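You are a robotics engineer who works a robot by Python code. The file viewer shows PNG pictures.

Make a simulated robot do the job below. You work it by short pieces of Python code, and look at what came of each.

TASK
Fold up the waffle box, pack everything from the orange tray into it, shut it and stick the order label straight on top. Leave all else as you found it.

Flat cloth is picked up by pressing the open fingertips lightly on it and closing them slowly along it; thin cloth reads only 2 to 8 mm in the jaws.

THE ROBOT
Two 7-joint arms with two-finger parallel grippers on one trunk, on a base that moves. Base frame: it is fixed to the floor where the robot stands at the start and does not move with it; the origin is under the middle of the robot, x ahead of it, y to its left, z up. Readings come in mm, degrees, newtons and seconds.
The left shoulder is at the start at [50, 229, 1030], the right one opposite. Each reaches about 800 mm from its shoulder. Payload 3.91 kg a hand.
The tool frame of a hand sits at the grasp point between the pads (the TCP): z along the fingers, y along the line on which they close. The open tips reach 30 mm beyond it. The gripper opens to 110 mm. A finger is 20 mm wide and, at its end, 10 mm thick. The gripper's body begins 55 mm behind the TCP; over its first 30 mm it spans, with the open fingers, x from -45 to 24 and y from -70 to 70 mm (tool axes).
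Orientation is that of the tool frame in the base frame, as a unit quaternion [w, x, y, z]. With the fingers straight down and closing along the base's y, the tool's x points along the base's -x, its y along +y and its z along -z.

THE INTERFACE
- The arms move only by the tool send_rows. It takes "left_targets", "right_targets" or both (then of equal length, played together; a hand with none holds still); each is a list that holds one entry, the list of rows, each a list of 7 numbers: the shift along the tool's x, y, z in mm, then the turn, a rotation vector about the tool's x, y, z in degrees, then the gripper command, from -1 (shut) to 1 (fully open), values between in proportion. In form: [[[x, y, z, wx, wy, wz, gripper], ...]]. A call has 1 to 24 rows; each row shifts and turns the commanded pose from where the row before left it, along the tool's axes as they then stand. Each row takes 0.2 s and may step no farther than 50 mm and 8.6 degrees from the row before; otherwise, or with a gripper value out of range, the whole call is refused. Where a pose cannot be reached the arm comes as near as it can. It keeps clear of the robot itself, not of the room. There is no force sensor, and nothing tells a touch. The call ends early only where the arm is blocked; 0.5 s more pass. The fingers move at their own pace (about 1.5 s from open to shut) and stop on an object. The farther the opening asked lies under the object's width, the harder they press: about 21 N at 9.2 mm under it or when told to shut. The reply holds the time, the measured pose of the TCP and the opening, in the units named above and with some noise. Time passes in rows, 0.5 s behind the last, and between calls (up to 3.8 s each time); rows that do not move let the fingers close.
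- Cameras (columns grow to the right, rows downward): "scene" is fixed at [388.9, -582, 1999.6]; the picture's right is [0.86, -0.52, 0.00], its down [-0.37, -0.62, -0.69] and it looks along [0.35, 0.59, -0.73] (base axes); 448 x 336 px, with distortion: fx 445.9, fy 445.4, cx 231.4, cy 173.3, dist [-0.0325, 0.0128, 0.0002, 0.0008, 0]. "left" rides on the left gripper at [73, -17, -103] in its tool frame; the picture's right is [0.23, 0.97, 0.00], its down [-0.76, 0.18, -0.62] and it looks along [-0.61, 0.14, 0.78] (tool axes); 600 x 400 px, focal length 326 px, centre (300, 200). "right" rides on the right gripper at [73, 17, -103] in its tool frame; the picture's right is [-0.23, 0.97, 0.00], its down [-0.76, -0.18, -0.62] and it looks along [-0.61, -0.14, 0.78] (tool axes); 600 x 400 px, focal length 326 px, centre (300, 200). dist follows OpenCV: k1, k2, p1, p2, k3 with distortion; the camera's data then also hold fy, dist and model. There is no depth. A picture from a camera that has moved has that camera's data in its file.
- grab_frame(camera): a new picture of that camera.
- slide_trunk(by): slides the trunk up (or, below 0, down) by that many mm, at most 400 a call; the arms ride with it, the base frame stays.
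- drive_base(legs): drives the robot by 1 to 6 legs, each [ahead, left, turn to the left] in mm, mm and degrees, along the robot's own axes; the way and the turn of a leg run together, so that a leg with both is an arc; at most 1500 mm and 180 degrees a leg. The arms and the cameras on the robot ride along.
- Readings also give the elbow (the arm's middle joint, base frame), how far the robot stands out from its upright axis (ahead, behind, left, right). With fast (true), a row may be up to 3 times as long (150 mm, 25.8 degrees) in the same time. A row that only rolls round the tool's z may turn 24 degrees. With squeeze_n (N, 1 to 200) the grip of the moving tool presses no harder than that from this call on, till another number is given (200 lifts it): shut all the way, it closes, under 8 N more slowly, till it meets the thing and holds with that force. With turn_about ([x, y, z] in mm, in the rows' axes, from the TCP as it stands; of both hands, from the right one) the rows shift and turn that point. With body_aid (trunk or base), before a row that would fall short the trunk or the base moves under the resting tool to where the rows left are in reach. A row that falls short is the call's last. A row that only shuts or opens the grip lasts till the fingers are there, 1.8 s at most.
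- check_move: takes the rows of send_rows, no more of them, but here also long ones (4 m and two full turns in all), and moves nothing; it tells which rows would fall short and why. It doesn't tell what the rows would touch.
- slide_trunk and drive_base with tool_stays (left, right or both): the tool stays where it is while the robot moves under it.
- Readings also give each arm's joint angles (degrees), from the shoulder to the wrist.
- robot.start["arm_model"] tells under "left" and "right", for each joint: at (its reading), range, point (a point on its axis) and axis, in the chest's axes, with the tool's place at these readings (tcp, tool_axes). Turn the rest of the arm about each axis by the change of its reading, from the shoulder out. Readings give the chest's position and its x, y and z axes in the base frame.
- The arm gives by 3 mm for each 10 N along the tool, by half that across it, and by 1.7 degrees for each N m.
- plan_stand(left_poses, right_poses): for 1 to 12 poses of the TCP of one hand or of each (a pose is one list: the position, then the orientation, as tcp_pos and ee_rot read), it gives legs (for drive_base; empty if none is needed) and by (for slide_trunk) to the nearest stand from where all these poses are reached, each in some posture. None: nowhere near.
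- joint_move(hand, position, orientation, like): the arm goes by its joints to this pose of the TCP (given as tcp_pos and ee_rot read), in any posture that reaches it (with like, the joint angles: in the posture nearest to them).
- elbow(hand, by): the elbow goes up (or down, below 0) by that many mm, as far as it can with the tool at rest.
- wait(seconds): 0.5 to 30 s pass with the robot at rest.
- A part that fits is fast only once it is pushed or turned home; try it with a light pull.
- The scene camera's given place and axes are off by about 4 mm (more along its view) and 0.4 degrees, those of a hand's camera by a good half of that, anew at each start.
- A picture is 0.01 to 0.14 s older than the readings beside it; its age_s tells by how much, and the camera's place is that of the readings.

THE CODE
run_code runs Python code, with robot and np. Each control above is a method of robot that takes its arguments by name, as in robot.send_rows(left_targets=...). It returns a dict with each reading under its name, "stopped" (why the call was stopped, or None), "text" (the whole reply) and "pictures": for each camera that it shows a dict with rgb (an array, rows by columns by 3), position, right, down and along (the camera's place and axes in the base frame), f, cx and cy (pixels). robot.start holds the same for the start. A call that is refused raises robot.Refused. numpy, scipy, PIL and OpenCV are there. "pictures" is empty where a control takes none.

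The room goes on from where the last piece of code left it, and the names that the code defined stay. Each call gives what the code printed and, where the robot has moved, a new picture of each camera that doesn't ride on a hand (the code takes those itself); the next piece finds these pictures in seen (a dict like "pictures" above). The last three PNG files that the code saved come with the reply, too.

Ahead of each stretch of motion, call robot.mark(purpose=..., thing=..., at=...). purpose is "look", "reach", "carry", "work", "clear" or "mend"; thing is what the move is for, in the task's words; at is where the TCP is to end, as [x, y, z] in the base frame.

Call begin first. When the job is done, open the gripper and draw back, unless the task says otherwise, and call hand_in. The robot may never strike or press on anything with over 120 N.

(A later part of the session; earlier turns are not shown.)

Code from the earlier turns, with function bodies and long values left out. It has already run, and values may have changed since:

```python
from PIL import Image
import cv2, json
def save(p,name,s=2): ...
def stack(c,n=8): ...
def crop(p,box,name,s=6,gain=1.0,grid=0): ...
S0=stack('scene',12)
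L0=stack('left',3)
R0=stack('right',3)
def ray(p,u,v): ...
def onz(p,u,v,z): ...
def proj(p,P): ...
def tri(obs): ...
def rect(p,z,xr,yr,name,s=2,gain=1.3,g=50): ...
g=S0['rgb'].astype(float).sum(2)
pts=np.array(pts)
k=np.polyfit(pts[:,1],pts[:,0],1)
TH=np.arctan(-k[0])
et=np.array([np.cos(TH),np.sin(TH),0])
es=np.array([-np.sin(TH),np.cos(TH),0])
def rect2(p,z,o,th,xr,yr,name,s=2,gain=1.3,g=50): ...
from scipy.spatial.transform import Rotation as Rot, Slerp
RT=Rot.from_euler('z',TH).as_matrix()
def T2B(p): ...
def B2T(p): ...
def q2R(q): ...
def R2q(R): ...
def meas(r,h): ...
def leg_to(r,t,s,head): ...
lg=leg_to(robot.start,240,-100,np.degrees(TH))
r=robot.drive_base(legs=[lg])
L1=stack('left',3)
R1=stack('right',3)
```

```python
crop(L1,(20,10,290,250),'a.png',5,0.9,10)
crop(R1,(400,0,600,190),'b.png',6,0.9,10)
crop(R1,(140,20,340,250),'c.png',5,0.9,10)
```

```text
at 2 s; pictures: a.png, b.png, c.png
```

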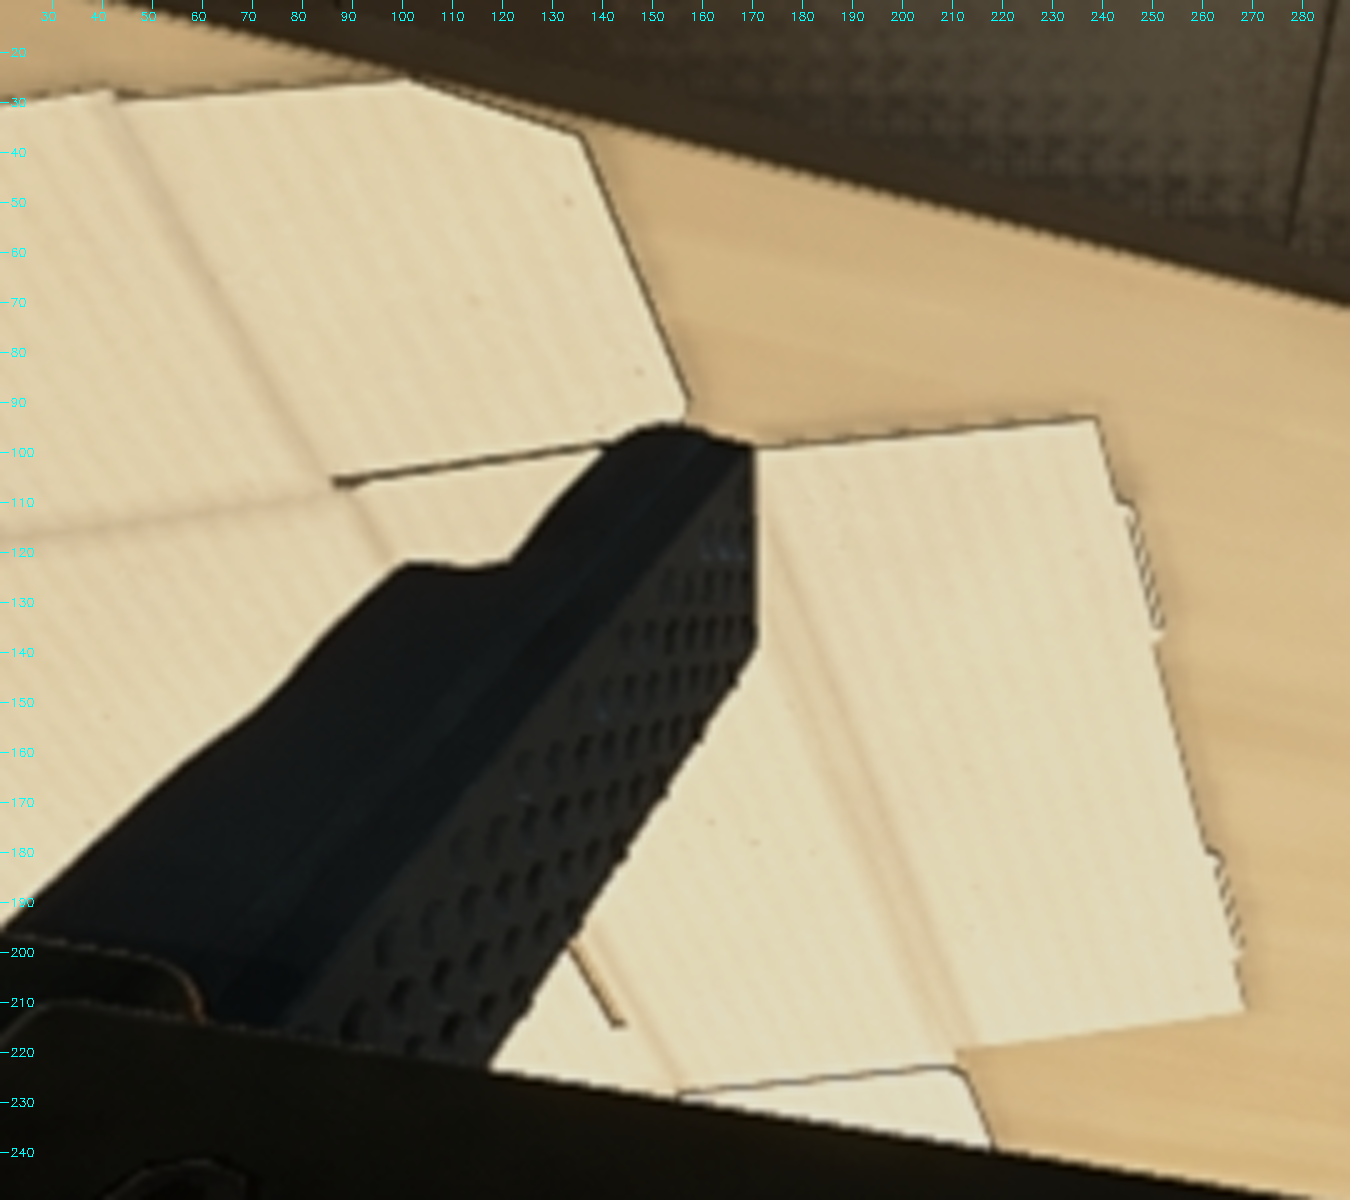

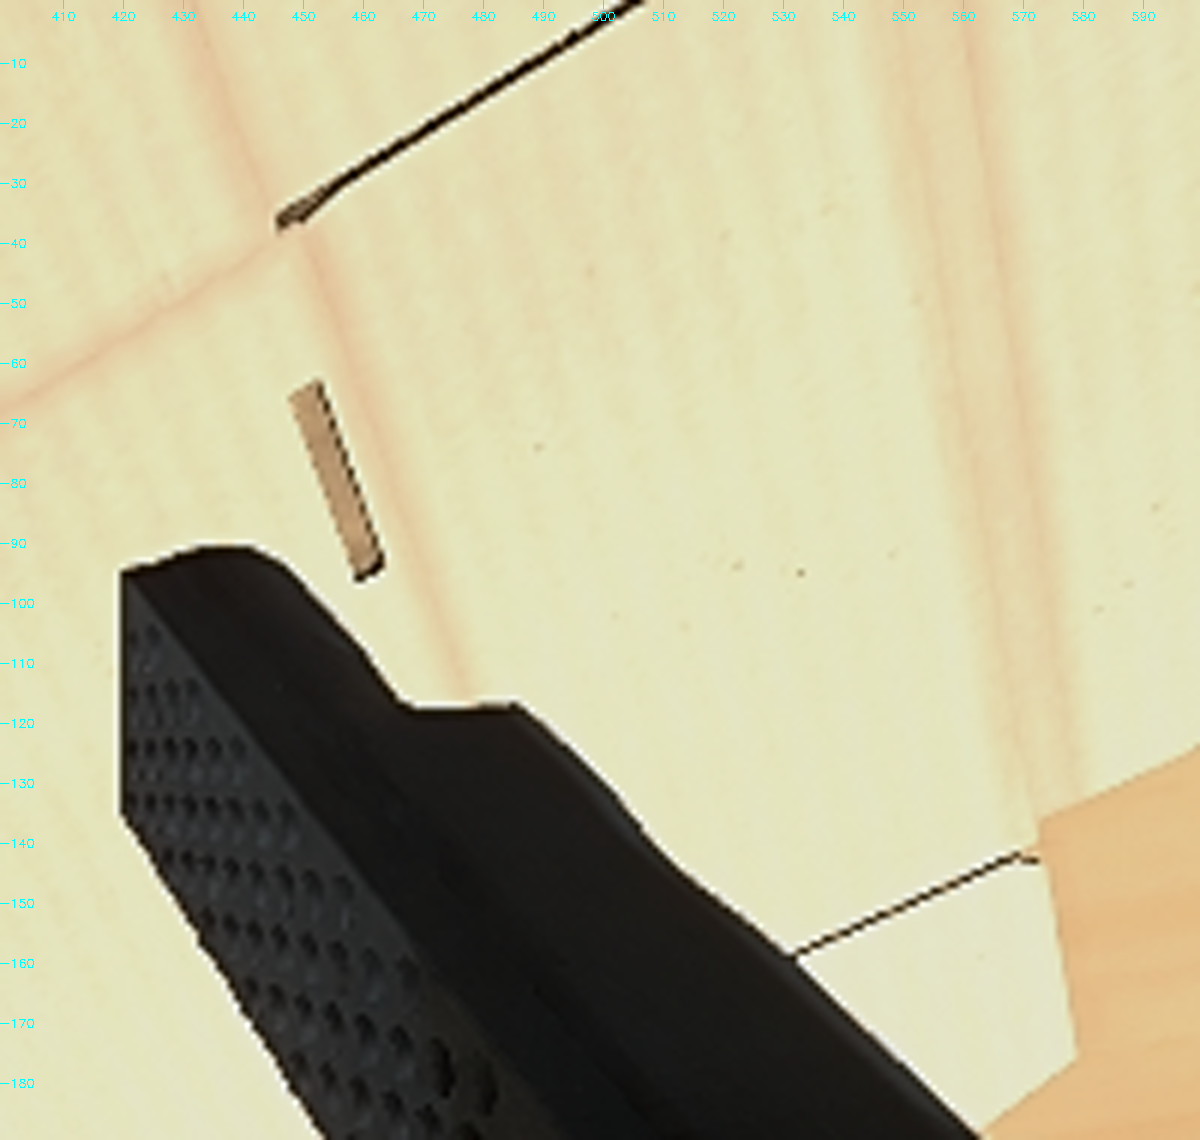

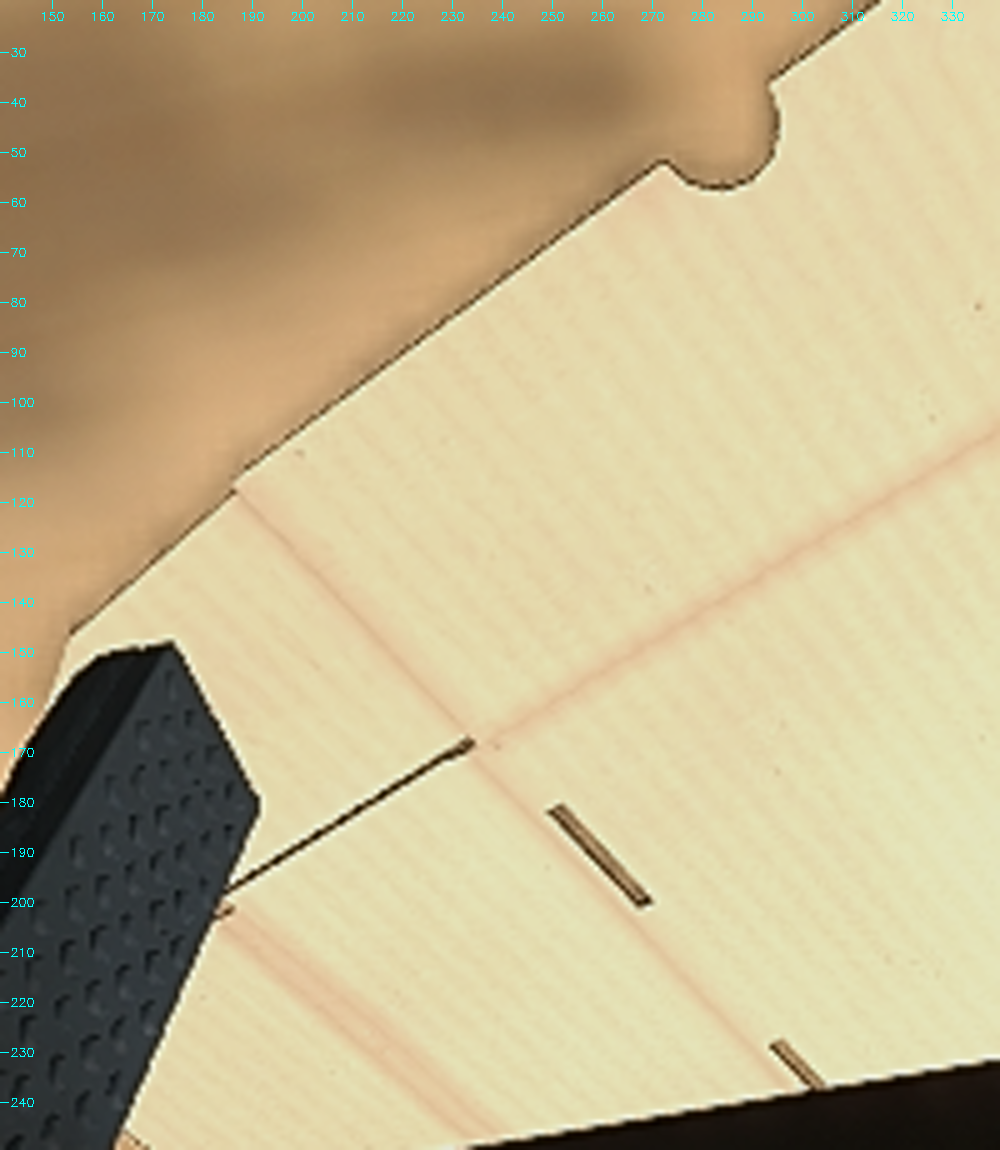

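```python
for o in [[(L1,86.5,106),(R1,446,36.5)],[(L1,212.3,223.5),(R1,573,143)],[(L1,171,178),(R1,533,95)],[(L1,162,174),(R1,522.5,94)],[(L1,238.7,93.5),(L0,311,226)],[(L1,135.5,36.8),(L0,235.5,216.3)],[(L1,101.5,26),(L0,212,216.5)],[(L1,101.5,26),(R0,578,131)]]:
    X,e=tri(o); print(B2T(X).round(1),e)
for h,p in (('left',L1),('right',R1)):
    P=np.array(r[h+'_tcp_pos']);R=q2R(r[h+'_ee_rot'])
    print(h,proj(p,[P+R@np.array([x,y,30]) for y in(-55,55) for x in(10,-10)]).round(1).tolist())
crop(L1,(380,130,520,290),'a.png',6,1.5,10)
rect2(R1,858,(768,172),np.radians(41.5),(-180,160),(-290,290),'b.png',2.4,gain=.9)
rect2(L1,858,(768,172),np.radians(41.5),(-180,160),(-290,290),'c.png',2.4,gain=.9)
```

```text
[660.6 -32.  853.7] [0.7, 0.7]
[792.7 100.7 851.7] [1.2, 1.2]
[729.8  49.2 853.4] [1.4, 1.4]
[726.3  39.2 853.7] [1.3, 1.3]
[613.7 113.5 852.7] [0.1, 0.1]
[584.2  19.8 853.3] [0.0, 0.0]
[583.5 -10.8 849.7] [0.9, 0.9]
[581.7  -8.4 850.1] [1.7, 1.7]
left [[176.9, 104.0], [177.0, 144.7], [416.0, 154.5], [398.7, 187.7]]
right [[178.1, 153.4], [196.1, 186.8], [417.7, 101.5], [418.1, 142.6]]
at 2 s; pictures: a.png, b.png, c.png
```

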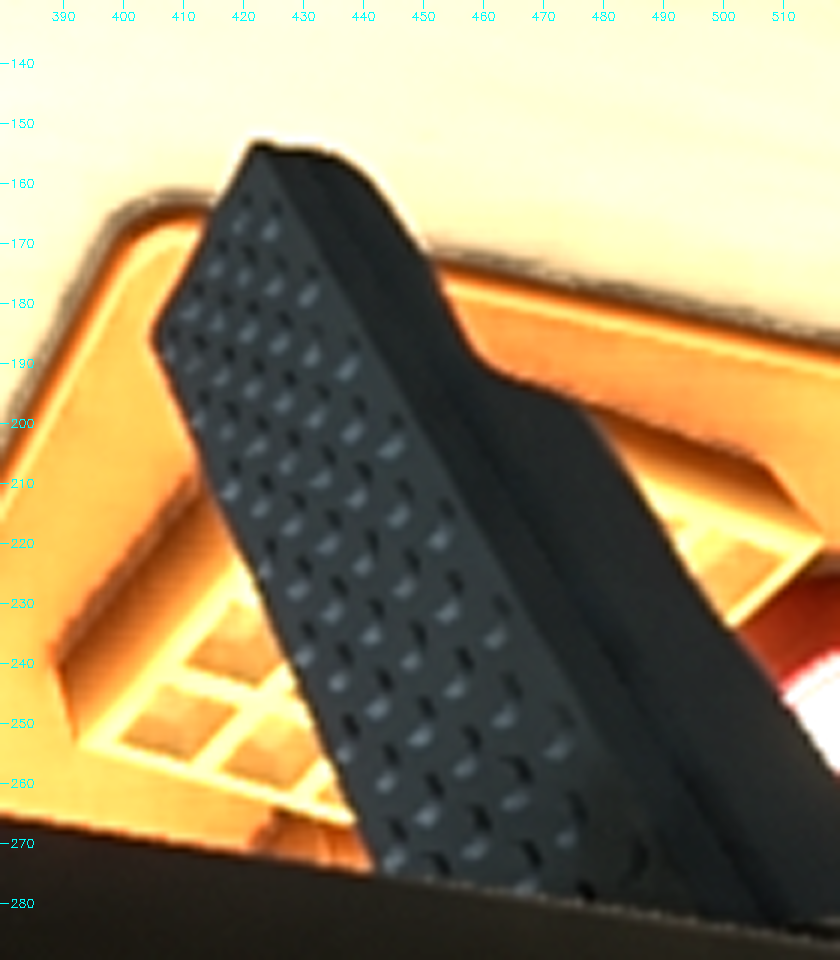

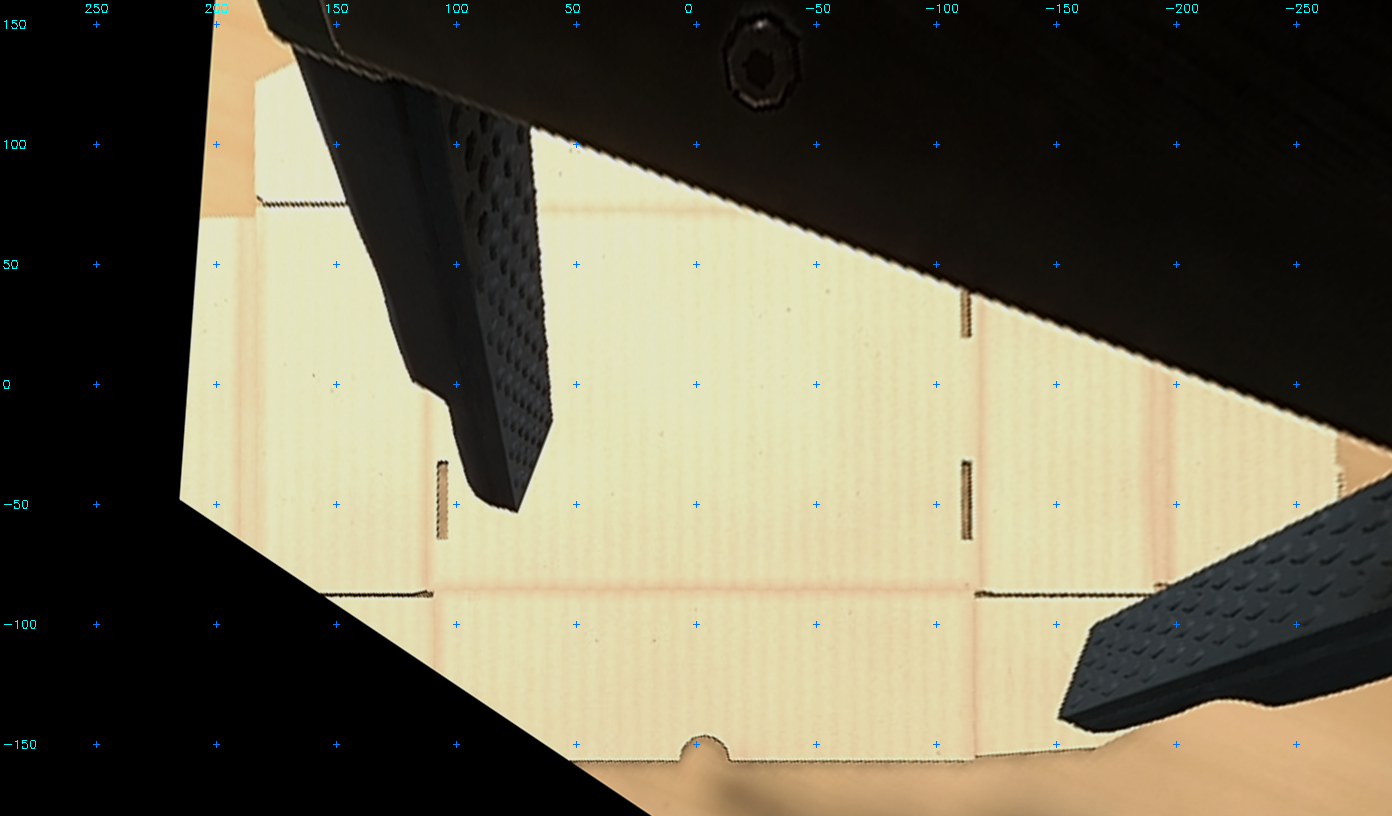

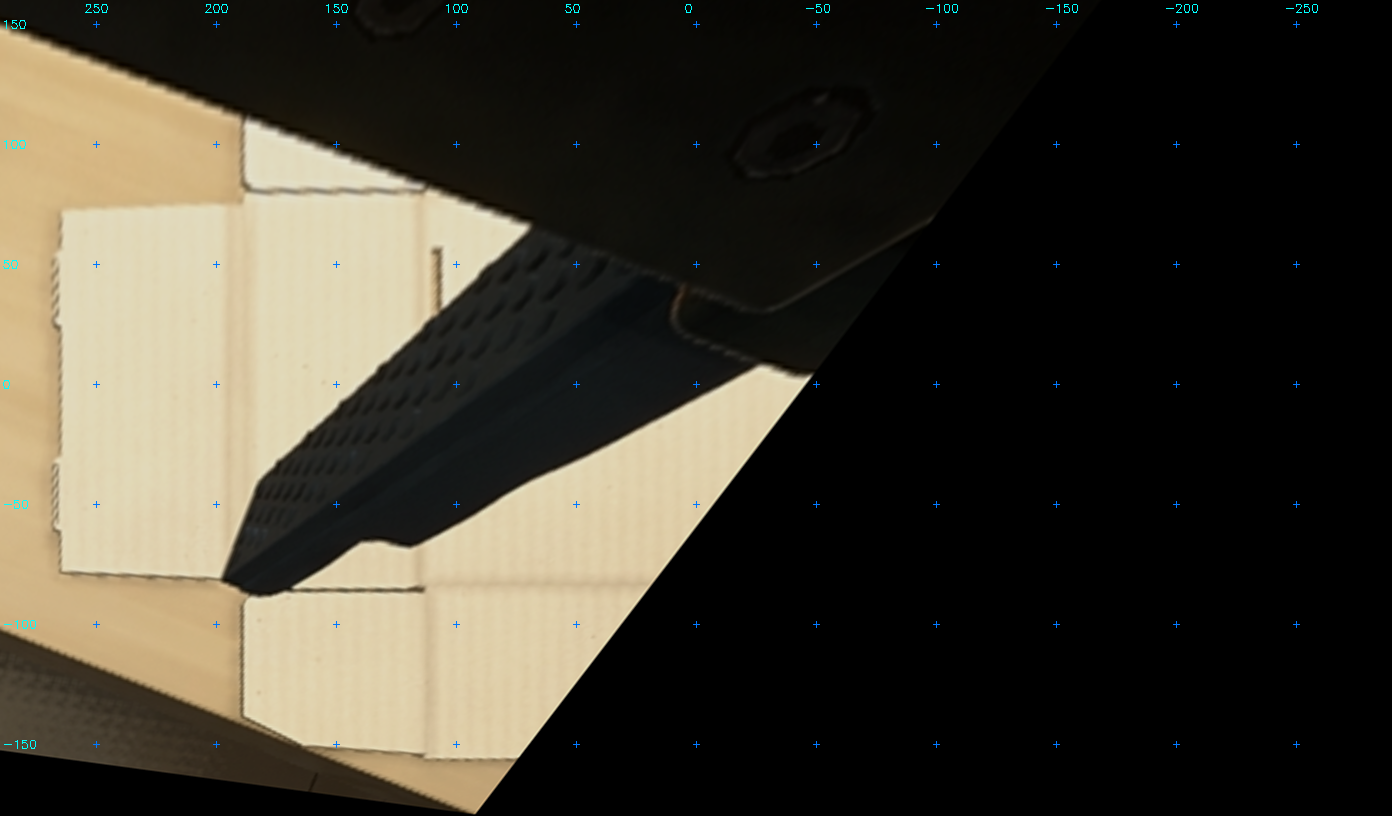

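```python
S1=stack('scene',10)
crop(S1,(0,105,300,336),'a.png',4,2.2,20)
AM=robot.start['arm_model']
from scipy.optimize import least_squares
def rotv(v):
    th=np.linalg.norm(v)
    if th<1e-12: return np.eye(3)
    k=v/th;K=np.array([[0,-k[2],k[1]],[k[2],0,-k[0]],[-k[1],k[0],0]])
    return np.eye(3)+np.sin(th)*K+(1-np.cos(th))*K@K
def fk(h,q,allp=False):
    m=AM[h];R=np.eye(3);t=np.zeros(3);pts=[];ax=[]
    for i in range(7):
        a=np.array(m['axis'][i]);a=a/np.linalg.norm(a);p=np.array(m['point'][i])
        pts.append(R@p+t);ax.append(R@a)
        Ri=rotv(a*np.radians(q[i]-m['at'][i])); t=R@(p-Ri@p)+t; R=R@Ri
    P=R@np.array(m['tcp'])+t; Rr=R@np.array(m['tool_axes']).T
    return (P,Rr,np.array(pts),np.array(ax)) if allp else (P,Rr)
print(fk('left',r['left_joint angles']),fk('right',r['right_joint angles']))
# stereo zero-move check of what check_move says
c=robot.check_move(left_targets=[[[0,0,50,0,0,0,1]]]); print(c['text'], c.keys())
```

```text
(array([328.57438117, 256.15841306,  31.90302798]), array([[-9.99999569e-01, -6.96445743e-04, -6.14377166e-04],
       [-6.96842127e-04,  9.99999549e-01,  6.45202974e-04],
       [ 6.13927540e-04,  6.45630820e-04, -9.99999603e-01]])) (array([412.04302633, -59.96310678,  13.84462878]), array([[-9.99998917e-01, -1.38956846e-03, -4.84813820e-04],
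       [-1.38945884e-03,  9.99999014e-01, -2.26346541e-04],
       [ 4.85127861e-04, -2.25672667e-04, -9.99999862e-01]]))
every row is in reach dict_keys(['stopped', 'text', 'every row is in reach', 'pictures'])
at 2 s; pictures: scene, a.png
```

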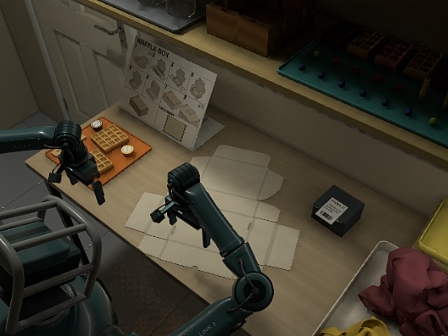

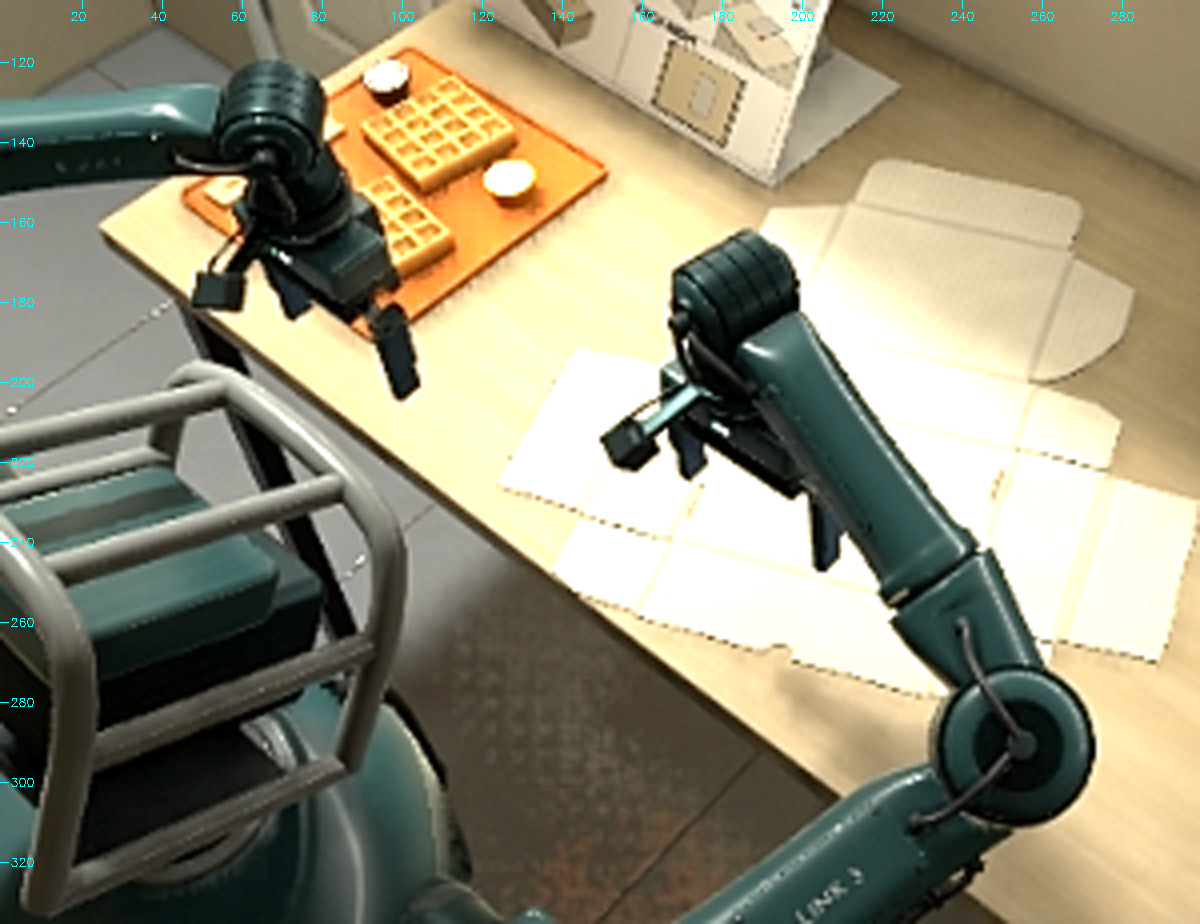

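```python
ST={'r':r}
def chest(r=None,dz=0,shift=(0,0)):
    r=r or ST['r']
    return B2T(r['chest position'])+np.array([shift[0],shift[1],dz]), RT.T@np.array(r['chest axes']).T
def ik(h,P,R,q0,ch,it=60,center=0.03):
    c,Rc=ch; Pt=Rc.T@(np.array(P)-c); Rt=Rc.T@R
    rg=np.array(AM[h]['range']); q=np.array(q0,float); mid=rg.mean(1); hw=(rg[:,1]-rg[:,0])/2
    for i in range(it):
        p,Rr,pts,ax=fk(h,q,True)
        e=np.r_[(Pt-p)/200,Rot.from_matrix(Rt@Rr.T).as_rotvec()]
        J=np.vstack([np.cross(ax,p-pts).T/200,ax.T])
        Ji=J.T@np.linalg.inv(J@J.T+1e-4*np.eye(6))
        u=(q-mid)/hw; g=-np.sign(u)*np.abs(u)**5*center*10
        dq=Ji@e+(np.eye(7)-Ji@J)@g*(i<it-8)
        m=np.abs(dq).max(); dq*=min(1,0.3/max(m,1e-9))
        q=np.clip(q+np.degrees(dq),rg[:,0],rg[:,1])
    p,Rr,pts,ax=fk(h,q,True)
    err=np.linalg.norm(Pt-p)+np.degrees(np.linalg.norm(Rot.from_matrix(Rt@Rr.T).as_rotvec()))
    return q,err,np.minimum(q-rg[:,0],rg[:,1]-q)
Rx=lambda a:rotv(np.radians([a,0,0])); Ry=lambda a:rotv(np.radians([0,a,0])); Rz=lambda a:rotv(np.radians([0,0,a]))
RD=np.diag([-1.,1,-1])
def ori(yaw=0,fwd=0,left=0):
    # yaw about the vertical, then lean: fingers point forward by fwd, to the left by left
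    return Rx(left)@Ry(-fwd)@Rz(yaw)@RD
def tcp(tip,R,off=(0,0,30)): return np.array(tip,float)-R@np.array(off,float)
C=np.array([700,-100,852.])
tests={'hold':((0,40,0),ori()),'front':((-145,60,-20),ori(0,30)),'bear':((117,191,0),ori()),'side':((0,268,0),ori()),'side45':((0,268,10),ori(0,0,-45)),
'in-out':((0,100,20),ori(0,0,25)),'back':((170,60,20),ori(0,-20)),'hi':((60,100,200),ori()),'y90':((0,40,0),ori(90)),'y-90':((0,40,0),ori(-90)),'hor':((117,150,40),ori(0,0,-80))}
for dz in (0,100,180):
    print('dz',dz)
    for k,(p,R) in tests.items():
        q,e,m=ik('left',tcp(C+p,R),R,r['left_joint angles'],chest(dz=dz))
        print('  ',k,q.round(0),round(e,1),m.min().round(0))
```

```text
dz 0
   hold [ -66.  147.   71.   93.  -70.   77. -111.] 120.2 0.0
   front [ -66.  147.   73.  144. -111.   85.  -54.] 82.2 0.0
   bear [ -66.  147.   59.   66.  -63.   78. -146.] 87.7 0.0
   side [ -50.  137.   43.  100.  -64.   70. -140.] 0.0 10.0
   side45 [ -65.  115.   54.   90.  -33.   67. -172.] 3.0 0.0
   in-out [ -66.  147.   72.   91.  -78.  100. -108.] 148.3 0.0
   back [ -66.  147.   60.   36.  -45.   98. -150.] 347.9 0.0
   hi [ -56.  147.   77.   65.  -59.  101. -133.] 137.6 0.0
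   y90 [-66. 147.  71.  93. -70.  77. -21.] 120.1 0.0
   y-90 [ -66.  147.   78.   93.  -73.   81. -172.] 158.9 0.0
   hor [ -66.  134.   66.   69.    8.   68. -172.] 202.8 0.0
dz 100
   hold [ -66.  147.   60.   95.  -75.   62. -109.] 160.9 0.0
   front [ -66.  147.   55.  143. -133.   82.  -40.] 162.9 0.0
   bear [ -66.  147.   48.   69.  -60.   63. -146.] 134.1 0.0
   side [ -61.  140.   37.  100.  -70.   56. -138.] 0.0 5.0
   side45 [ -66.  118.   50.   87.  -28.   57. -172.] 97.9 0.0
   in-out [ -66.  147.   61.   93.  -81.   86. -104.] 181.2 0.0
   back [ -66.  147.   54.   41.  -43.   87. -151.] 366.1 0.0
   hi [ -63.  147.   73.   76.  -64.   90. -129.] 104.2 0.0
   y90 [-66. 147.  60.  95. -75.  62. -19.] 160.8 0.0
   y-90 [ -66.  147.   65.   95.  -76.   65. -172.] 194.3 0.0
   hor [ -66.  132.   64.   72.   10.   66. -172.] 294.6 0.0
dz 180
   hold [ -66.  147.   52.   95.  -80.   52. -106.] 215.4 0.0
   front [ -66.  147.   45.  141. -149.   84.  -30.] 251.7 0.0
   bear [ -66.  147.   41.   69.  -58.   52. -147.] 196.1 0.0
   side [ -66.  147.   29.   95.  -69.   42. -138.] 26.2 0.0
   side45 [ -66.  119.   49.   85.  -22.   53. -172.] 200.9 0.0
   in-out [ -66.  147.   54.   93.  -85.   76. -100.] 228.4 0.0
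   back [ -66.  147.   49.   44.  -41.   78. -153.] 399.4 0.0
   hi [ -66.  147.   68.   81.  -68.   81. -127.] 100.5 0.0
   y90 [-66. 147.  52.  95. -80.  52. -16.] 215.4 0.0
   y-90 [ -66.  147.   56.   95.  -79.   53. -172.] 242.6 0.0
   hor [ -66.  131.   63.   74.   11.   65. -172.] 370.0 0.0
at 2 s; pictures: none, as the robot has not moved
```

```python
rng=np.random.default_rng(0)
def iks(h,P,R,ch,n=14):
    rg=np.array(AM[h]['range']); out=[]
    for i in range(n):
        q,e,m=ik(h,P,R,rg[:,0]+(rg[:,1]-rg[:,0])*rng.uniform(.15,.85,7),ch,80)
        if e<1: out.append((m.min().round(0),q.round(0).tolist()))
    return sorted(out,reverse=True)
for o in iks('left',tcp(C+(0,40,0),ori()),ori(),chest()): print(o)
print()
for o in iks('right',tcp(C+(0,-40,0),ori()),ori(),chest()): print(o)
```

```text
(np.float64(30.0), [103.0, 18.0, -100.0, 89.0, -77.0, 85.0, -111.0])
(np.float64(30.0), [103.0, 18.0, -100.0, 89.0, -77.0, 85.0, -111.0])
(np.float64(27.0), [100.0, 19.0, -96.0, 89.0, 100.0, -88.0, 69.0])
(np.float64(23.0), [95.0, 19.0, -89.0, 89.0, 95.0, -92.0, 70.0])

(np.float64(30.0), [103.0, 20.0, -100.0, 91.0, -78.0, 85.0, -111.0])
(np.float64(30.0), [103.0, 20.0, -100.0, 91.0, -78.0, 85.0, -111.0])
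(np.float64(30.0), [103.0, 20.0, -100.0, 91.0, -78.0, 85.0, -111.0])
(np.float64(27.0), [100.0, 21.0, -96.0, 91.0, 100.0, -88.0, 70.0])
(np.float64(27.0), [100.0, 21.0, -96.0, 91.0, 100.0, -88.0, 70.0])
(np.float64(26.0), [99.0, 21.0, -94.0, 91.0, 98.0, -89.0, 70.0])
at 2 s; pictures: none, as the robot has not moved
```

```python
QN=[103,18,-100,89,-77,85,-111]
for dz in (0,100,180):
    print('dz',dz)
    for k,(p,R) in tests.items():
        q,e,m=ik('left',tcp(C+p,R),R,QN,chest(dz=dz))
        print('  ',k,q.round(0),round(e,1),m.min().round(0))
```

```text
dz 0
   hold [ 103.   18. -100.   89.  -77.   85. -111.] 0.0 30.0
   front [ 114.   18. -109.  142. -110.   82.  -54.] 0.0 2.0
   bear [  99.   26.  -98.   64.  -81.   90. -143.] 0.0 25.0
   side [ 101.   53.  -97.  100.  -83.   91. -134.] 0.0 24.0
   side45 [  56.   62.  -45.   90.  -63.   86. -157.] 0.0 15.0
   in-out [ 113.   10. -113.   85.  -74.   97. -113.] 0.0 18.0
   back [  98.   -5.  -95.   20.  -71.  110. -153.] 81.5 5.0
   hi [ 122.   14. -101.   58.  -62.  104. -136.] 0.0 11.0
   y90 [ 104.   18. -101.   89.  -76.   84.  -21.] 0.0 31.0
   y-90 [  93.   19.  -87.   89.  -87.   94. -172.] 27.8 0.0
   hor [  54.   25.  -22.   54.  -67.   92. -167.] 0.0 5.0
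dz 100
   hold [  90.   18. -100.   89.  -90.   80. -110.] 0.0 35.0
   front [  95.   14. -121.  137. -133.   85.  -49.] 0.0 7.0
   bear [  87.   26.  -96.   63.  -89.   82. -143.] 0.0 29.0
   side [  87.   53.  -96.  100.  -94.   82. -134.] 0.0 33.0
   side45 [  39.   57.  -37.   86.  -72.   83. -166.] 0.0 6.0
   in-out [ 100.    9. -113.   84.  -86.   93. -108.] 0.0 22.0
   back [  89.   -5.  -97.   20.  -74.  102. -154.] 80.7 13.0
   hi [ 113.   20. -100.   72.  -69.   95. -129.] 0.0 20.0
   y90 [  90.   18. -100.   89.  -90.   80.  -20.] 0.0 35.0
   y-90 [  90.   18. -100.   89.  -90.   80. -172.] 27.7 0.0
   hor [  50.   19.  -14.   40.  -77.   96. -172.] 10.2 0.0
dz 180
   hold [  80.   16. -101.   84.  -99.   75. -111.] 0.0 39.0
   front [  80.   15. -125.  128. -149.   86.  -52.] 0.0 15.0
   bear [  78.   23.  -96.   57.  -94.   76. -146.] 0.0 26.0
   side [  76.   51.  -96.   95. -101.   75. -134.] 0.0 38.0
   side45 [  31.   49.  -33.   78.  -79.   81. -172.] 2.0 0.0
   in-out [  88.    8. -113.   80.  -96.   91. -108.] 0.0 24.0
   back [  82.   -5.  -98.   20.  -75.   96. -155.] 91.6 17.0
   hi [ 103.   22.  -99.   78.  -77.   89. -126.] 0.0 26.0
   y90 [  79.   17. -100.   84.  -99.   76.  -21.] 0.0 39.0
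   y-90 [  86.   15. -110.   84.  -92.   69. -172.] 28.3 0.0
   hor [  59.   15.  -33.   11.  -65.   96. -172.] 41.3 0.0
at 2 s; pictures: none, as the robot has not moved
```

```python
gf=robot.grab_frame(camera='right'); print([k for k in gf.keys()])
rs=[robot.grab_frame(camera='right') for i in range(6)]
for x in rs: print(x.get('right_tcp_pos'),x.get('right_ee_rot'),x.get('left_tcp_pos'),x['pictures']['right']['position'],x['pictures']['right']['along'],x.get('time_s'))
```

```text
['stopped', 'text', 'taken', 'pictures']
None None None [ 584.7   70.8 1147.4] [ 0.6175  0.0832 -0.7822] None
None None None [ 584.7   70.8 1147.4] [ 0.6175  0.0832 -0.7822] None
None None None [ 584.7   70.8 1147.4] [ 0.6175  0.0832 -0.7822] None
None None None [ 584.7   70.8 1147.4] [ 0.6175  0.0832 -0.7822] None
None None None [ 584.7   70.8 1147.4] [ 0.6175  0.0832 -0.7822] None
None None None [ 584.7   70.8 1147.4] [ 0.6175  0.0832 -0.7822] None
at 2 s; pictures: none, as the robot has not moved
```

```python
CMD={}; G={'left':1.0,'right':1.0}
def sync(h,r=None):
    r=r or ST['r']; P,R=meas(r,h); CMD[h]=(P,R)
sync('left'); sync('right')
def gw(w): return float(np.clip(w/55-1,-1,1))
def ang(A,B): return float(np.degrees(np.linalg.norm(Rot.from_matrix(A.T@B).as_rotvec())))
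def mix(A,B,u): return A@rotv(Rot.from_matrix(A.T@B).as_rotvec()*u)
def path(h,keys,start=None,step=45,dang=8.0,n=None):
    """keys: list of (P,R,g[,step]); straight pieces; returns list of (P,R,g), one per row"""
    P0,R0,g0=start or (*CMD[h],G[h]); out=[]
    for k in keys:
        P,R,g=np.array(k[0],float),k[1],k[2]; st=k[3] if len(k)>3 else step
        m=max(1,int(np.ceil(max(np.linalg.norm(P-P0)/st,ang(R0,R)/dang)-1e-6)))
        for i in range(1,m+1): out.append((P0+(P-P0)*i/m,mix(R0,R,i/m),g))
        P0,R0=P,R
    return out
def curve(h,keys,start=None,step=45,dang=8.0,n=None):
    """smooth spline through keys, evenly timed"""
    from scipy.interpolate import PchipInterpolator
    P0,R0,g0=start or (*CMD[h],G[h])
    Ps=[P0]+[np.array(k[0],float) for k in keys]; Rs=[R0]+[k[1] for k in keys]; gs=[g0]+[k[2] for k in keys]
    d=[max(np.linalg.norm(Ps[i+1]-Ps[i])/step,ang(Rs[i],Rs[i+1])/dang,1e-3) for i in range(len(keys))]
    T=np.r_[0,np.cumsum(d)]; f=PchipInterpolator(T,np.array(Ps)); sl=Slerp(T,Rot.from_matrix(Rs))
    u=np.linspace(0,T[-1],400); PP=f(u); RR=sl(u)
    c=np.r_[0,np.cumsum(np.maximum(np.linalg.norm(np.diff(PP,axis=0),axis=1)/step,np.degrees((RR[:-1].inv()*RR[1:]).magnitude())/dang)+1e-9)]
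    m=n or int(np.ceil(c[-1])); uu=np.interp(np.linspace(0,c[-1],m+1)[1:],c,u)
    return [(f(x),sl(x).as_matrix(),gs[min(len(keys),int(np.searchsorted(T,x-1e-9)))]) for x in uu]
def torows(h,pts,start=None):
    P0,R0=start or CMD[h]; rows=[]
    for P,R,g in pts:
        rows.append([float(x) for x in np.r_[R0.T@(P-P0),np.degrees(Rot.from_matrix(R0.T@R).as_rotvec()),g]]); P0,R0=P,R
    return rows
def pad(pts,n,h):
    last=pts[-1] if pts else (*CMD[h],G[h]); return list(pts)+[last]*(n-len(pts))
def tipof(P,R): return P+R@np.array([0,0,30.])
def report(r=None):
    r=r or ST['r']
    for h in('left','right'):
        P,R=meas(r,h); Pc,Rc=CMD[h]
        print(h,'tip',tipof(P,R).round(1),'dev',(P-Pc).round(1),'rot',np.degrees(Rot.from_matrix(R@Rc.T).as_rotvec()).round(1),'w',r[h+'_width'],'q',np.round(r[h+'_joint angles']).astype(int).tolist())
    print('t',r['time_s'],'stopped',r['stopped'],'chest',B2T(r['chest position']).round(1))
def go(left=None,right=None,quiet=False,**kw):
    D={h:p for h,p in(('left',left),('right',right)) if p}
    n=max(len(p) for p in D.values()); D={h:pad(p,n,h) for h,p in D.items()}
    k=int(np.ceil(n/24)); cuts=np.linspace(0,n,k+1).round().astype(int)
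    for a,b in zip(cuts[:-1],cuts[1:]):
        r=robot.send_rows(**{h+'_targets':[torows(h,p[a:b])] for h,p in D.items()},**kw); ST['r']=r
        for h,p in D.items(): CMD[h]=(p[b-1][0],p[b-1][1]); G[h]=p[b-1][2]
        extra=[l for l in r['text'].split('\n') if not l.startswith(('time_s','left_','right_','trunk travel','robot x','stands out','chest'))]
        if extra: print(extra)
        if r['stopped']: print('STOPPED',r['stopped']); break
    if not quiet: report()
    return r
def chk(left=None,right=None):
    D={h:p for h,p in(('left',left),('right',right)) if p}
    n=max(len(p) for p in D.values()); D={h:pad(p,n,h) for h,p in D.items()}
    idx=np.unique(np.linspace(0,n-1,min(n,24)).round().astype(int))
    print(n,'rows:',robot.check_move(**{h+'_targets':[torows(h,[p[i] for i in idx])] for h,p in D.items()})['text'])
def mark(purpose,thing,P): robot.mark(purpose=purpose,thing=thing,at=[float(x) for x in T2B(P)])
ZT=851.5
# blank's present pose (table frame)
b0=B2T(np.array([768,172,0])+Rz(41.5)@np.array([-3.5,-1.0,0])); b0[2]=ZT; ph0=41.5-np.degrees(TH); print(b0,ph0)
Rp=ori(0,25,-25)
Pl=tcp((690-170,-100+85,ZT+40),Rp)
chk(left=curve('left',[(Pl,Rp,-1)]))
print(ik('left',Pl,Rp,QN,chest()))
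Pl2=tcp((690-145,-100+85,ZT-22),Rp);print(ik('left',Pl2,Rp,QN,chest()))
```

```text
[ 777.14932144 -106.75272983  851.5       ] 21.24239168107173
6 rows: left hand would fall short: row 4, 5, 6 (row 4: joint 4 at its end (1 is at the shoulder); short by 8.0 mm and 1.0 degrees; the last pose is in reach with the trunk moved by -150.0 mm; with body_aid the robot looks for a place from which the rows are in reach)
(array([ 100.92850705,   55.25983928,  -84.73727501,  144.        ,
       -105.4574489 ,   73.00181437,  -67.70795088]), np.float64(97.75173006183421), array([ 69.07149295,  78.25983928,  62.26272499,   0.        ,
        58.5425511 ,  41.99818563, 104.29204912]))
(array([  81.79987291,   54.42121103,  -88.22865015,  144.        ,
       -126.16825162,   73.25021339,  -72.16199564]), np.float64(71.24339407306047), array([88.20012709, 77.42121103, 58.77134985,  0.        , 37.83174838,
       41.74978661, 99.83800436]))
at 2 s; pictures: scene
```

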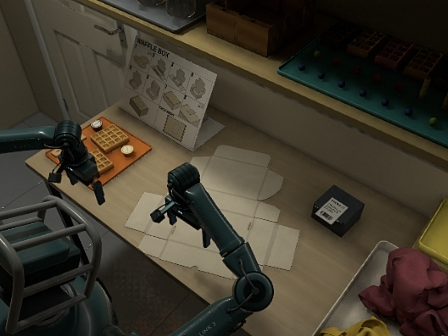

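```python
ch=chest(dz=150)
print(ik('left',*CMD['left'],r['left_joint angles'],ch))
for fw,lf in((25,0),(25,-12),(30,-12),(20,-20)):
    Rp=ori(0,fw,lf)
    for p in((-175,85,90),(-175,85,20),(-148,85,-22),(-110,85,45),(-45,85,45)):
        q,e,m=ik('left',tcp(np.array([690,-100,ZT])+p,Rp),Rp,QN,ch); print(fw,lf,p,q.round(0),round(e,1),m.min().round(0))
```

```text
(array([ -27.42124598,  123.10044839,   34.38823107,  130.97218798,
        -65.92190075,   73.18891786, -125.13024826]), np.float64(9.517077626215627e-14), array([ 38.57875402,  23.89955161, 112.61176893,  13.02781202,
        98.07809925,  41.81108214,  46.86975174]))
25 0 (-175, 85, 90) [ 107.   20. -113.  144. -116.   83.  -49.] 28.6 0.0
25 0 (-175, 85, 20) [  92.   19. -121.  143. -134.   87.  -48.] 0.0 1.0
25 0 (-148, 85, -22) [  81.   24. -120.  135. -143.   86.  -59.] 0.0 9.0
25 0 (-110, 85, 45) [  93.   28. -112.  136. -128.   83.  -66.] 0.0 8.0
25 0 (-45, 85, 45) [  90.   31. -108.  125. -125.   79.  -79.] 0.0 19.0
25 -12 (-175, 85, 90) [  94.   37. -107.  144. -130.   83.  -56.] 70.2 0.0
25 -12 (-175, 85, 20) [  74.   37. -111.  144. -150.   86.  -61.] 27.7 0.0
25 -12 (-148, 85, -22) [  63.   41. -105.  139. -156.   81.  -72.] 0.0 5.0
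25 -12 (-110, 85, 45) [  78.   41. -101.  140. -137.   79.  -73.] 0.0 4.0
25 -12 (-45, 85, 45) [  79.   41.  -98.  128. -131.   72.  -84.] 0.0 16.0
30 -12 (-175, 85, 90) [  97.   32. -113.  144. -137.   86.  -48.] 85.8 0.0
30 -12 (-175, 85, 20) [  78.   33. -119.  144. -157.   89.  -53.] 35.5 0.0
30 -12 (-148, 85, -22) [  64.   39. -111.  140. -164.   83.  -66.] 0.0 0.0
30 -12 (-110, 85, 45) [  78.   40. -105.  142. -146.   82.  -69.] 0.0 2.0
30 -12 (-45, 85, 45) [  78.   41.  -99.  131. -140.   74.  -79.] 0.0 13.0
20 -20 (-175, 85, 90) [  79.   50.  -94.  144. -129.   77.  -70.] 72.9 0.0
20 -20 (-175, 85, 20) [  57.   50.  -93.  144. -148.   77.  -77.] 28.5 0.0
20 -20 (-148, 85, -22) [  48.   49.  -88.  139. -151.   71.  -85.] 0.0 5.0
20 -20 (-110, 85, 45) [  68.   49.  -90.  139. -133.   71.  -84.] 0.0 5.0
20 -20 (-45, 85, 45) [  73.   47.  -90.  126. -125.   65.  -92.] 0.0 18.0
at 2 s; pictures: none, as the robot has not moved
```

```python
Rp=ori(0,18,0); Pl=tcp((535,-10,ZT+75),Rp)
print(ik('left',Pl,Rp,QN,ch))
mark('reach','waffle box front wall',Pl)
r=robot.slide_trunk(by=150,tool_stays='both'); ST['r']=r; print(r['text']); report()
q,e,m=ik('left',Pl,Rp,QN,chest()); print(q,e)
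try:
    r=robot.joint_move(hand='left',position=T2B(Pl).tolist(),orientation=R2q(RT@Rp),like=[float(x) for x in q]); ST['r']=r; print(r['text'])
    CMD['left']=(Pl,Rp); report()
except robot.Refused as ex: print('refused',ex)
```

```text
(array([  99.2745651 ,   28.21215031, -109.16993601,  141.83828012,
       -113.33987805,   81.98406348,  -63.90507831]), np.float64(2.163479868749612e-13), array([ 70.7254349 ,  51.21215031,  37.83006399,   2.16171988,
        50.66012195,  33.01593652, 108.09492169]))
time_s: 4.8
left_tcp_pos: [470.8, 345.3, 1060.7]
left_ee_rot: [0.0, -0.181, 0.984, 0.0]
left_width: 110.2
left_joint angles: [-23.8, 126.6, 29.3, 131.1, -63.5, 69.4, -127.0]
left_elbow: [220.3, 480.2, 1346.4]
right_tcp_pos: [659.6, 79.9, 1043.8]
right_ee_rot: [0.0, -0.181, 0.983, 0.0]
right_width: 110.0
right_joint angles: [87.2, 25.4, -77.0, 105.0, -89.3, 102.1, -100.6]
right_elbow: [692.9, -213.3, 1169.5]
trunk travel left (down, up): [-400.0, 103.0]
robot x, y, heading: [251.8, -16.1, 20.8]
stands out: [457.0, 295.0, 545.0, 405.0]
chest position: [253.1, -11.1, 1179.6]
chest axes: [[0.935, 0.3547, 0.0], [-0.3547, 0.935, 0.0], [0.0, 0.0, 1.0]]
left tip [ 561.2  160.9 1030.7] dev [ 0.6 -0.4 -1. ] rot [ 0.   0.1 -0. ] w 110.2 q [-24, 127, 29, 131, -64, 69, -127]
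right tip [ 646.5 -153.4 1013.8] dev [-0.1  0.6  0.2] rot [0. 0. 0.] w 110.0 q [87, 25, -77, 105, -89, 102, -101]
t 4.8 stopped None chest [ 233.6  -98.  1179.6]
[  99.17226677   28.22166811 -109.2069579   141.85286532 -113.45700604
   82.00234881  -63.89723342] 3.731860129018955e-13
time_s: 10.7
left_tcp_pos: [496.9, 172.5, 954.0]
left_ee_rot: [0.152, -0.174, 0.973, 0.026]
left_width: 110.2
left_joint angles: [97.9, 28.6, -108.1, 141.9, -113.4, 83.0, -64.4]
left_elbow: [432.3, 442.1, 1212.9]
right_tcp_pos: [660.6, 80.0, 1043.1]
right_ee_rot: [0.0, -0.181, 0.983, 0.0]
right_width: 110.0
right_joint angles: [87.3, 25.4, -76.9, 105.0, -89.3, 102.1, -100.6]
right_elbow: [692.9, -213.3, 1169.5]
trunk travel left (down, up): [-400.0, 103.0]
robot x, y, heading: [251.9, -16.1, 20.8]
stands out: [457.0, 295.0, 427.0, 405.0]
chest position: [253.1, -11.2, 1179.8]
chest axes: [[0.935, 0.3547, 0.0], [-0.3547, 0.935, 0.0], [0.0, 0.0, 1.0]]
left tip [535.  -10.3 925.4] dev [ 0.2 -0.2 -1. ] rot [-0.1  0.3 -0. ] w 110.2 q [98, 29, -108, 142, -113, 83, -64]
right tip [ 647.4 -153.7 1013.1] dev [ 0.9  0.3 -0.5] rot [0. 0. 0.] w 110.0 q [87, 25, -77, 105, -89, 102, -101]
t 10.7 stopped None chest [ 233.6  -98.1 1179.8]
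at 11 s; pictures: scene
```

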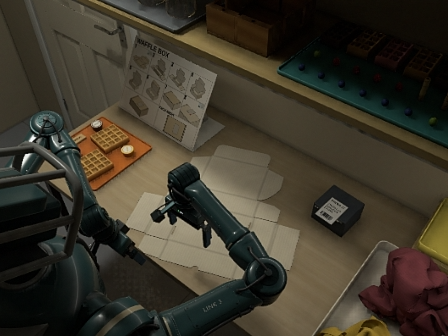

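```python
L2=stack('left',2)
CMD['right']=(CMD['right'][0]+[0.3,0.3,-0.1],CMD['right'][1])
Rr=ori(ph0); tp=b0+Rz(ph0)@np.array([10,-38,0])
P1=tcp((tp[0],tp[1],865),Rr); P2=tcp((tp[0],tp[1],850),Rr)
mark('reach','waffle box',P2)
p=curve('right',[(P1+[-10,0,40],Rr,1),(P1,Rr,1)]); p+=path('right',[(P2,Rr,1,5)],start=p[-1])
chk(right=p)
r=go(right=p)
R2=stack('right',2); save(R2,'a.png'); save(L2,'b.png')
```

```text
9 rows: every row is in reach
["right joints allow a turn about the tool's z of: [330.0, -20.0]"]
left tip [534.7 -10.4 925.6] dev [-0.2 -0.4 -0.8] rot [-0.   0.2  0. ] w 110.2 q [98, 29, -108, 142, -114, 83, -64]
right tip [ 800.2 -139.9  853.4] dev [-0.1 -1.4  3.4] rot [ 0.  -0.1 -0.2] w 109.9 q [78, 9, -89, 56, -100, 82, -152]
t 12.8 stopped None chest [ 233.3  -97.  1180.1]
at 13 s; pictures: scene, a.png, b.png
```

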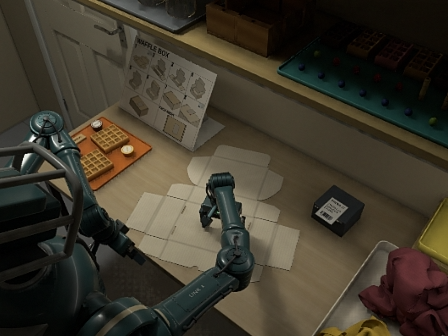

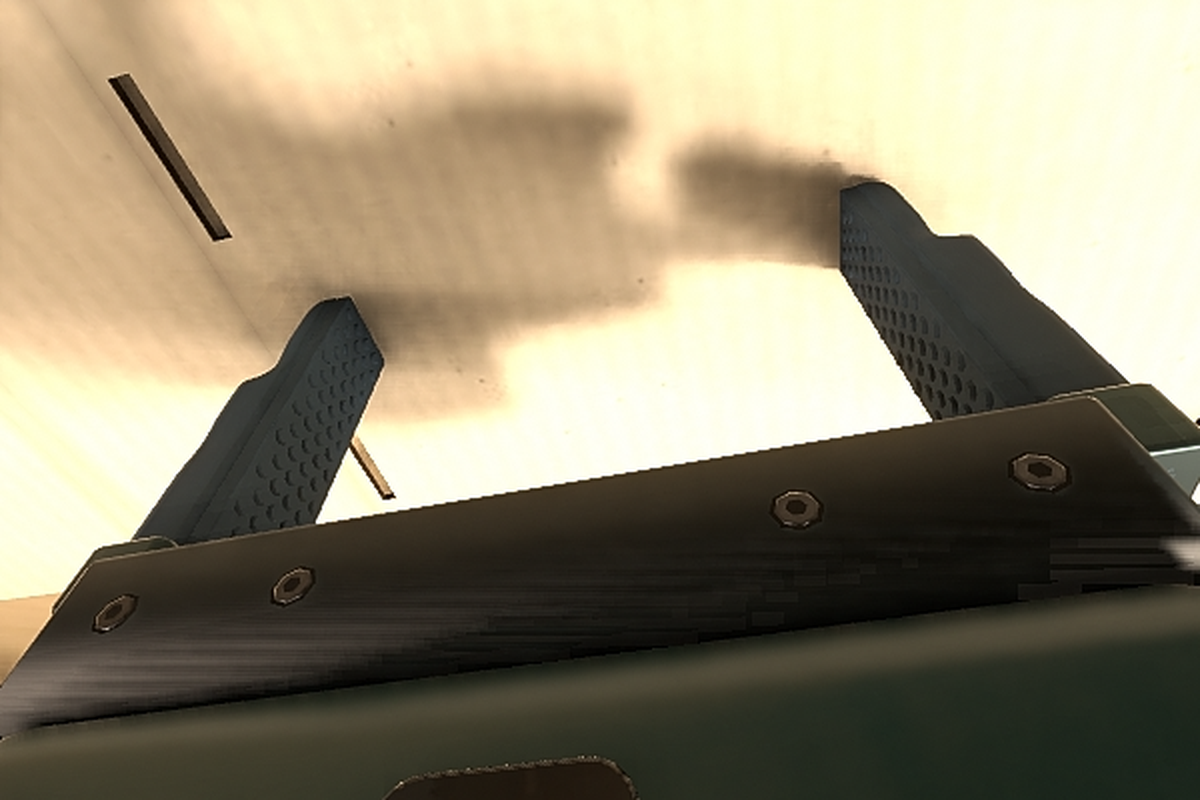

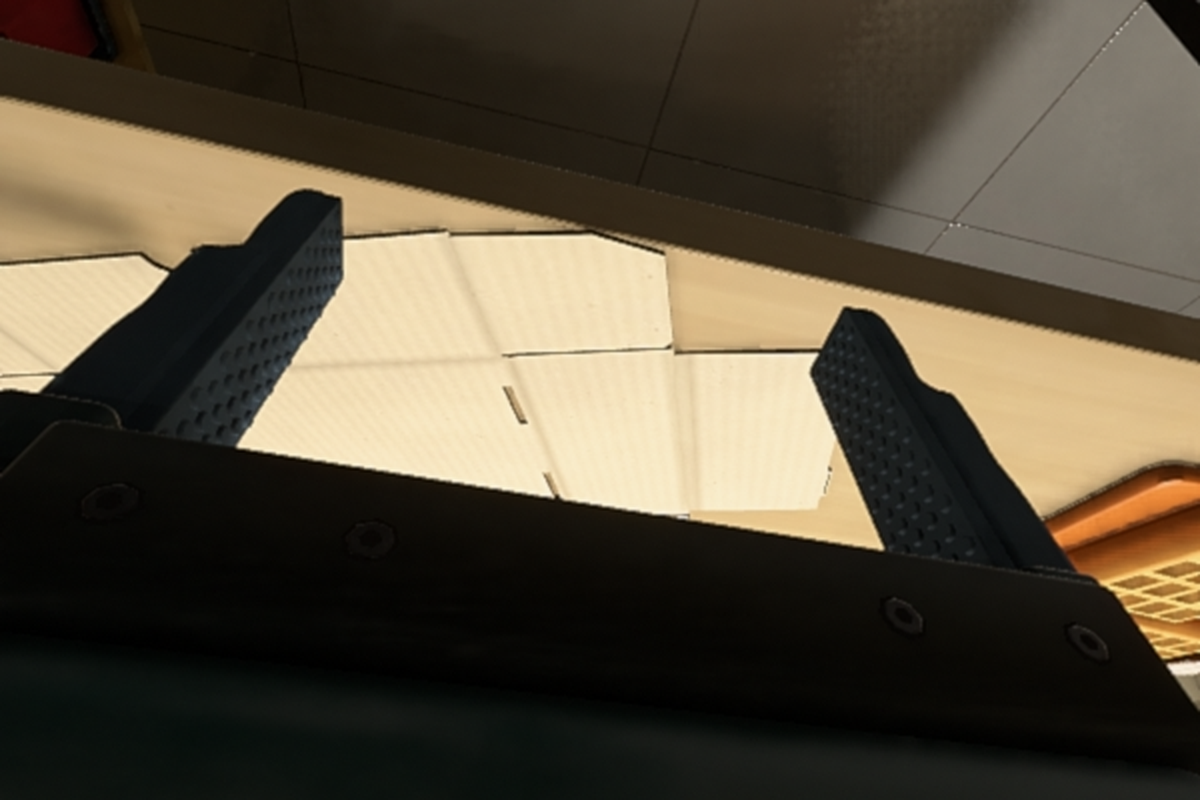

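```python
ZT=852.0
BC=np.array([705,-100,ZT]); Rr=ori(0)
P2=tcp((BC[0]+10,BC[1]-38,850.3),Rr)
mark('carry','waffle box',P2)
p=path('right',[(P2,Rr,1,14)])
r=go(right=p,left=[(*CMD['left'],-1)])
R3=stack('right',2); L3=stack('left',2); S3=stack('scene',4)
def rectT(p,z,c,xr,yr,name,s=2,gain=1.0,g=50,ph=0): return rect2(p,z,T2B([c[0],c[1],0])[:2],TH+np.radians(ph),xr,yr,name,s,gain,g)
save(L3,'a.png'); rectT(R3,853.5,BC,(-100,100),(-200,100),'b.png',4,g=25); rectT(L3,853.5,BC,(-200,150),(-200,300),'c.png',2.6)
```

```text
["left joints allow a turn about the tool's z of: [150.0, -250.0]", "right joints allow a turn about the tool's z of: [310.0, -60.0]"]
left tip [535.  -10.  925.3] dev [ 0.1 -0.2 -1.2] rot [0.3 0.1 0.1] w 0.0 q [98, 28, -108, 142, -114, 83, -64]
right tip [ 715.6 -138.8  854. ] dev [ 0.5 -0.8  3.7] rot [-0.  -0.2  0.2] w 109.9 q [76, 19, -90, 84, -103, 84, -114]
t 14.7 stopped None chest [ 233.6  -96.9 1180. ]
at 15 s; pictures: scene, a.png, b.png, c.png
```

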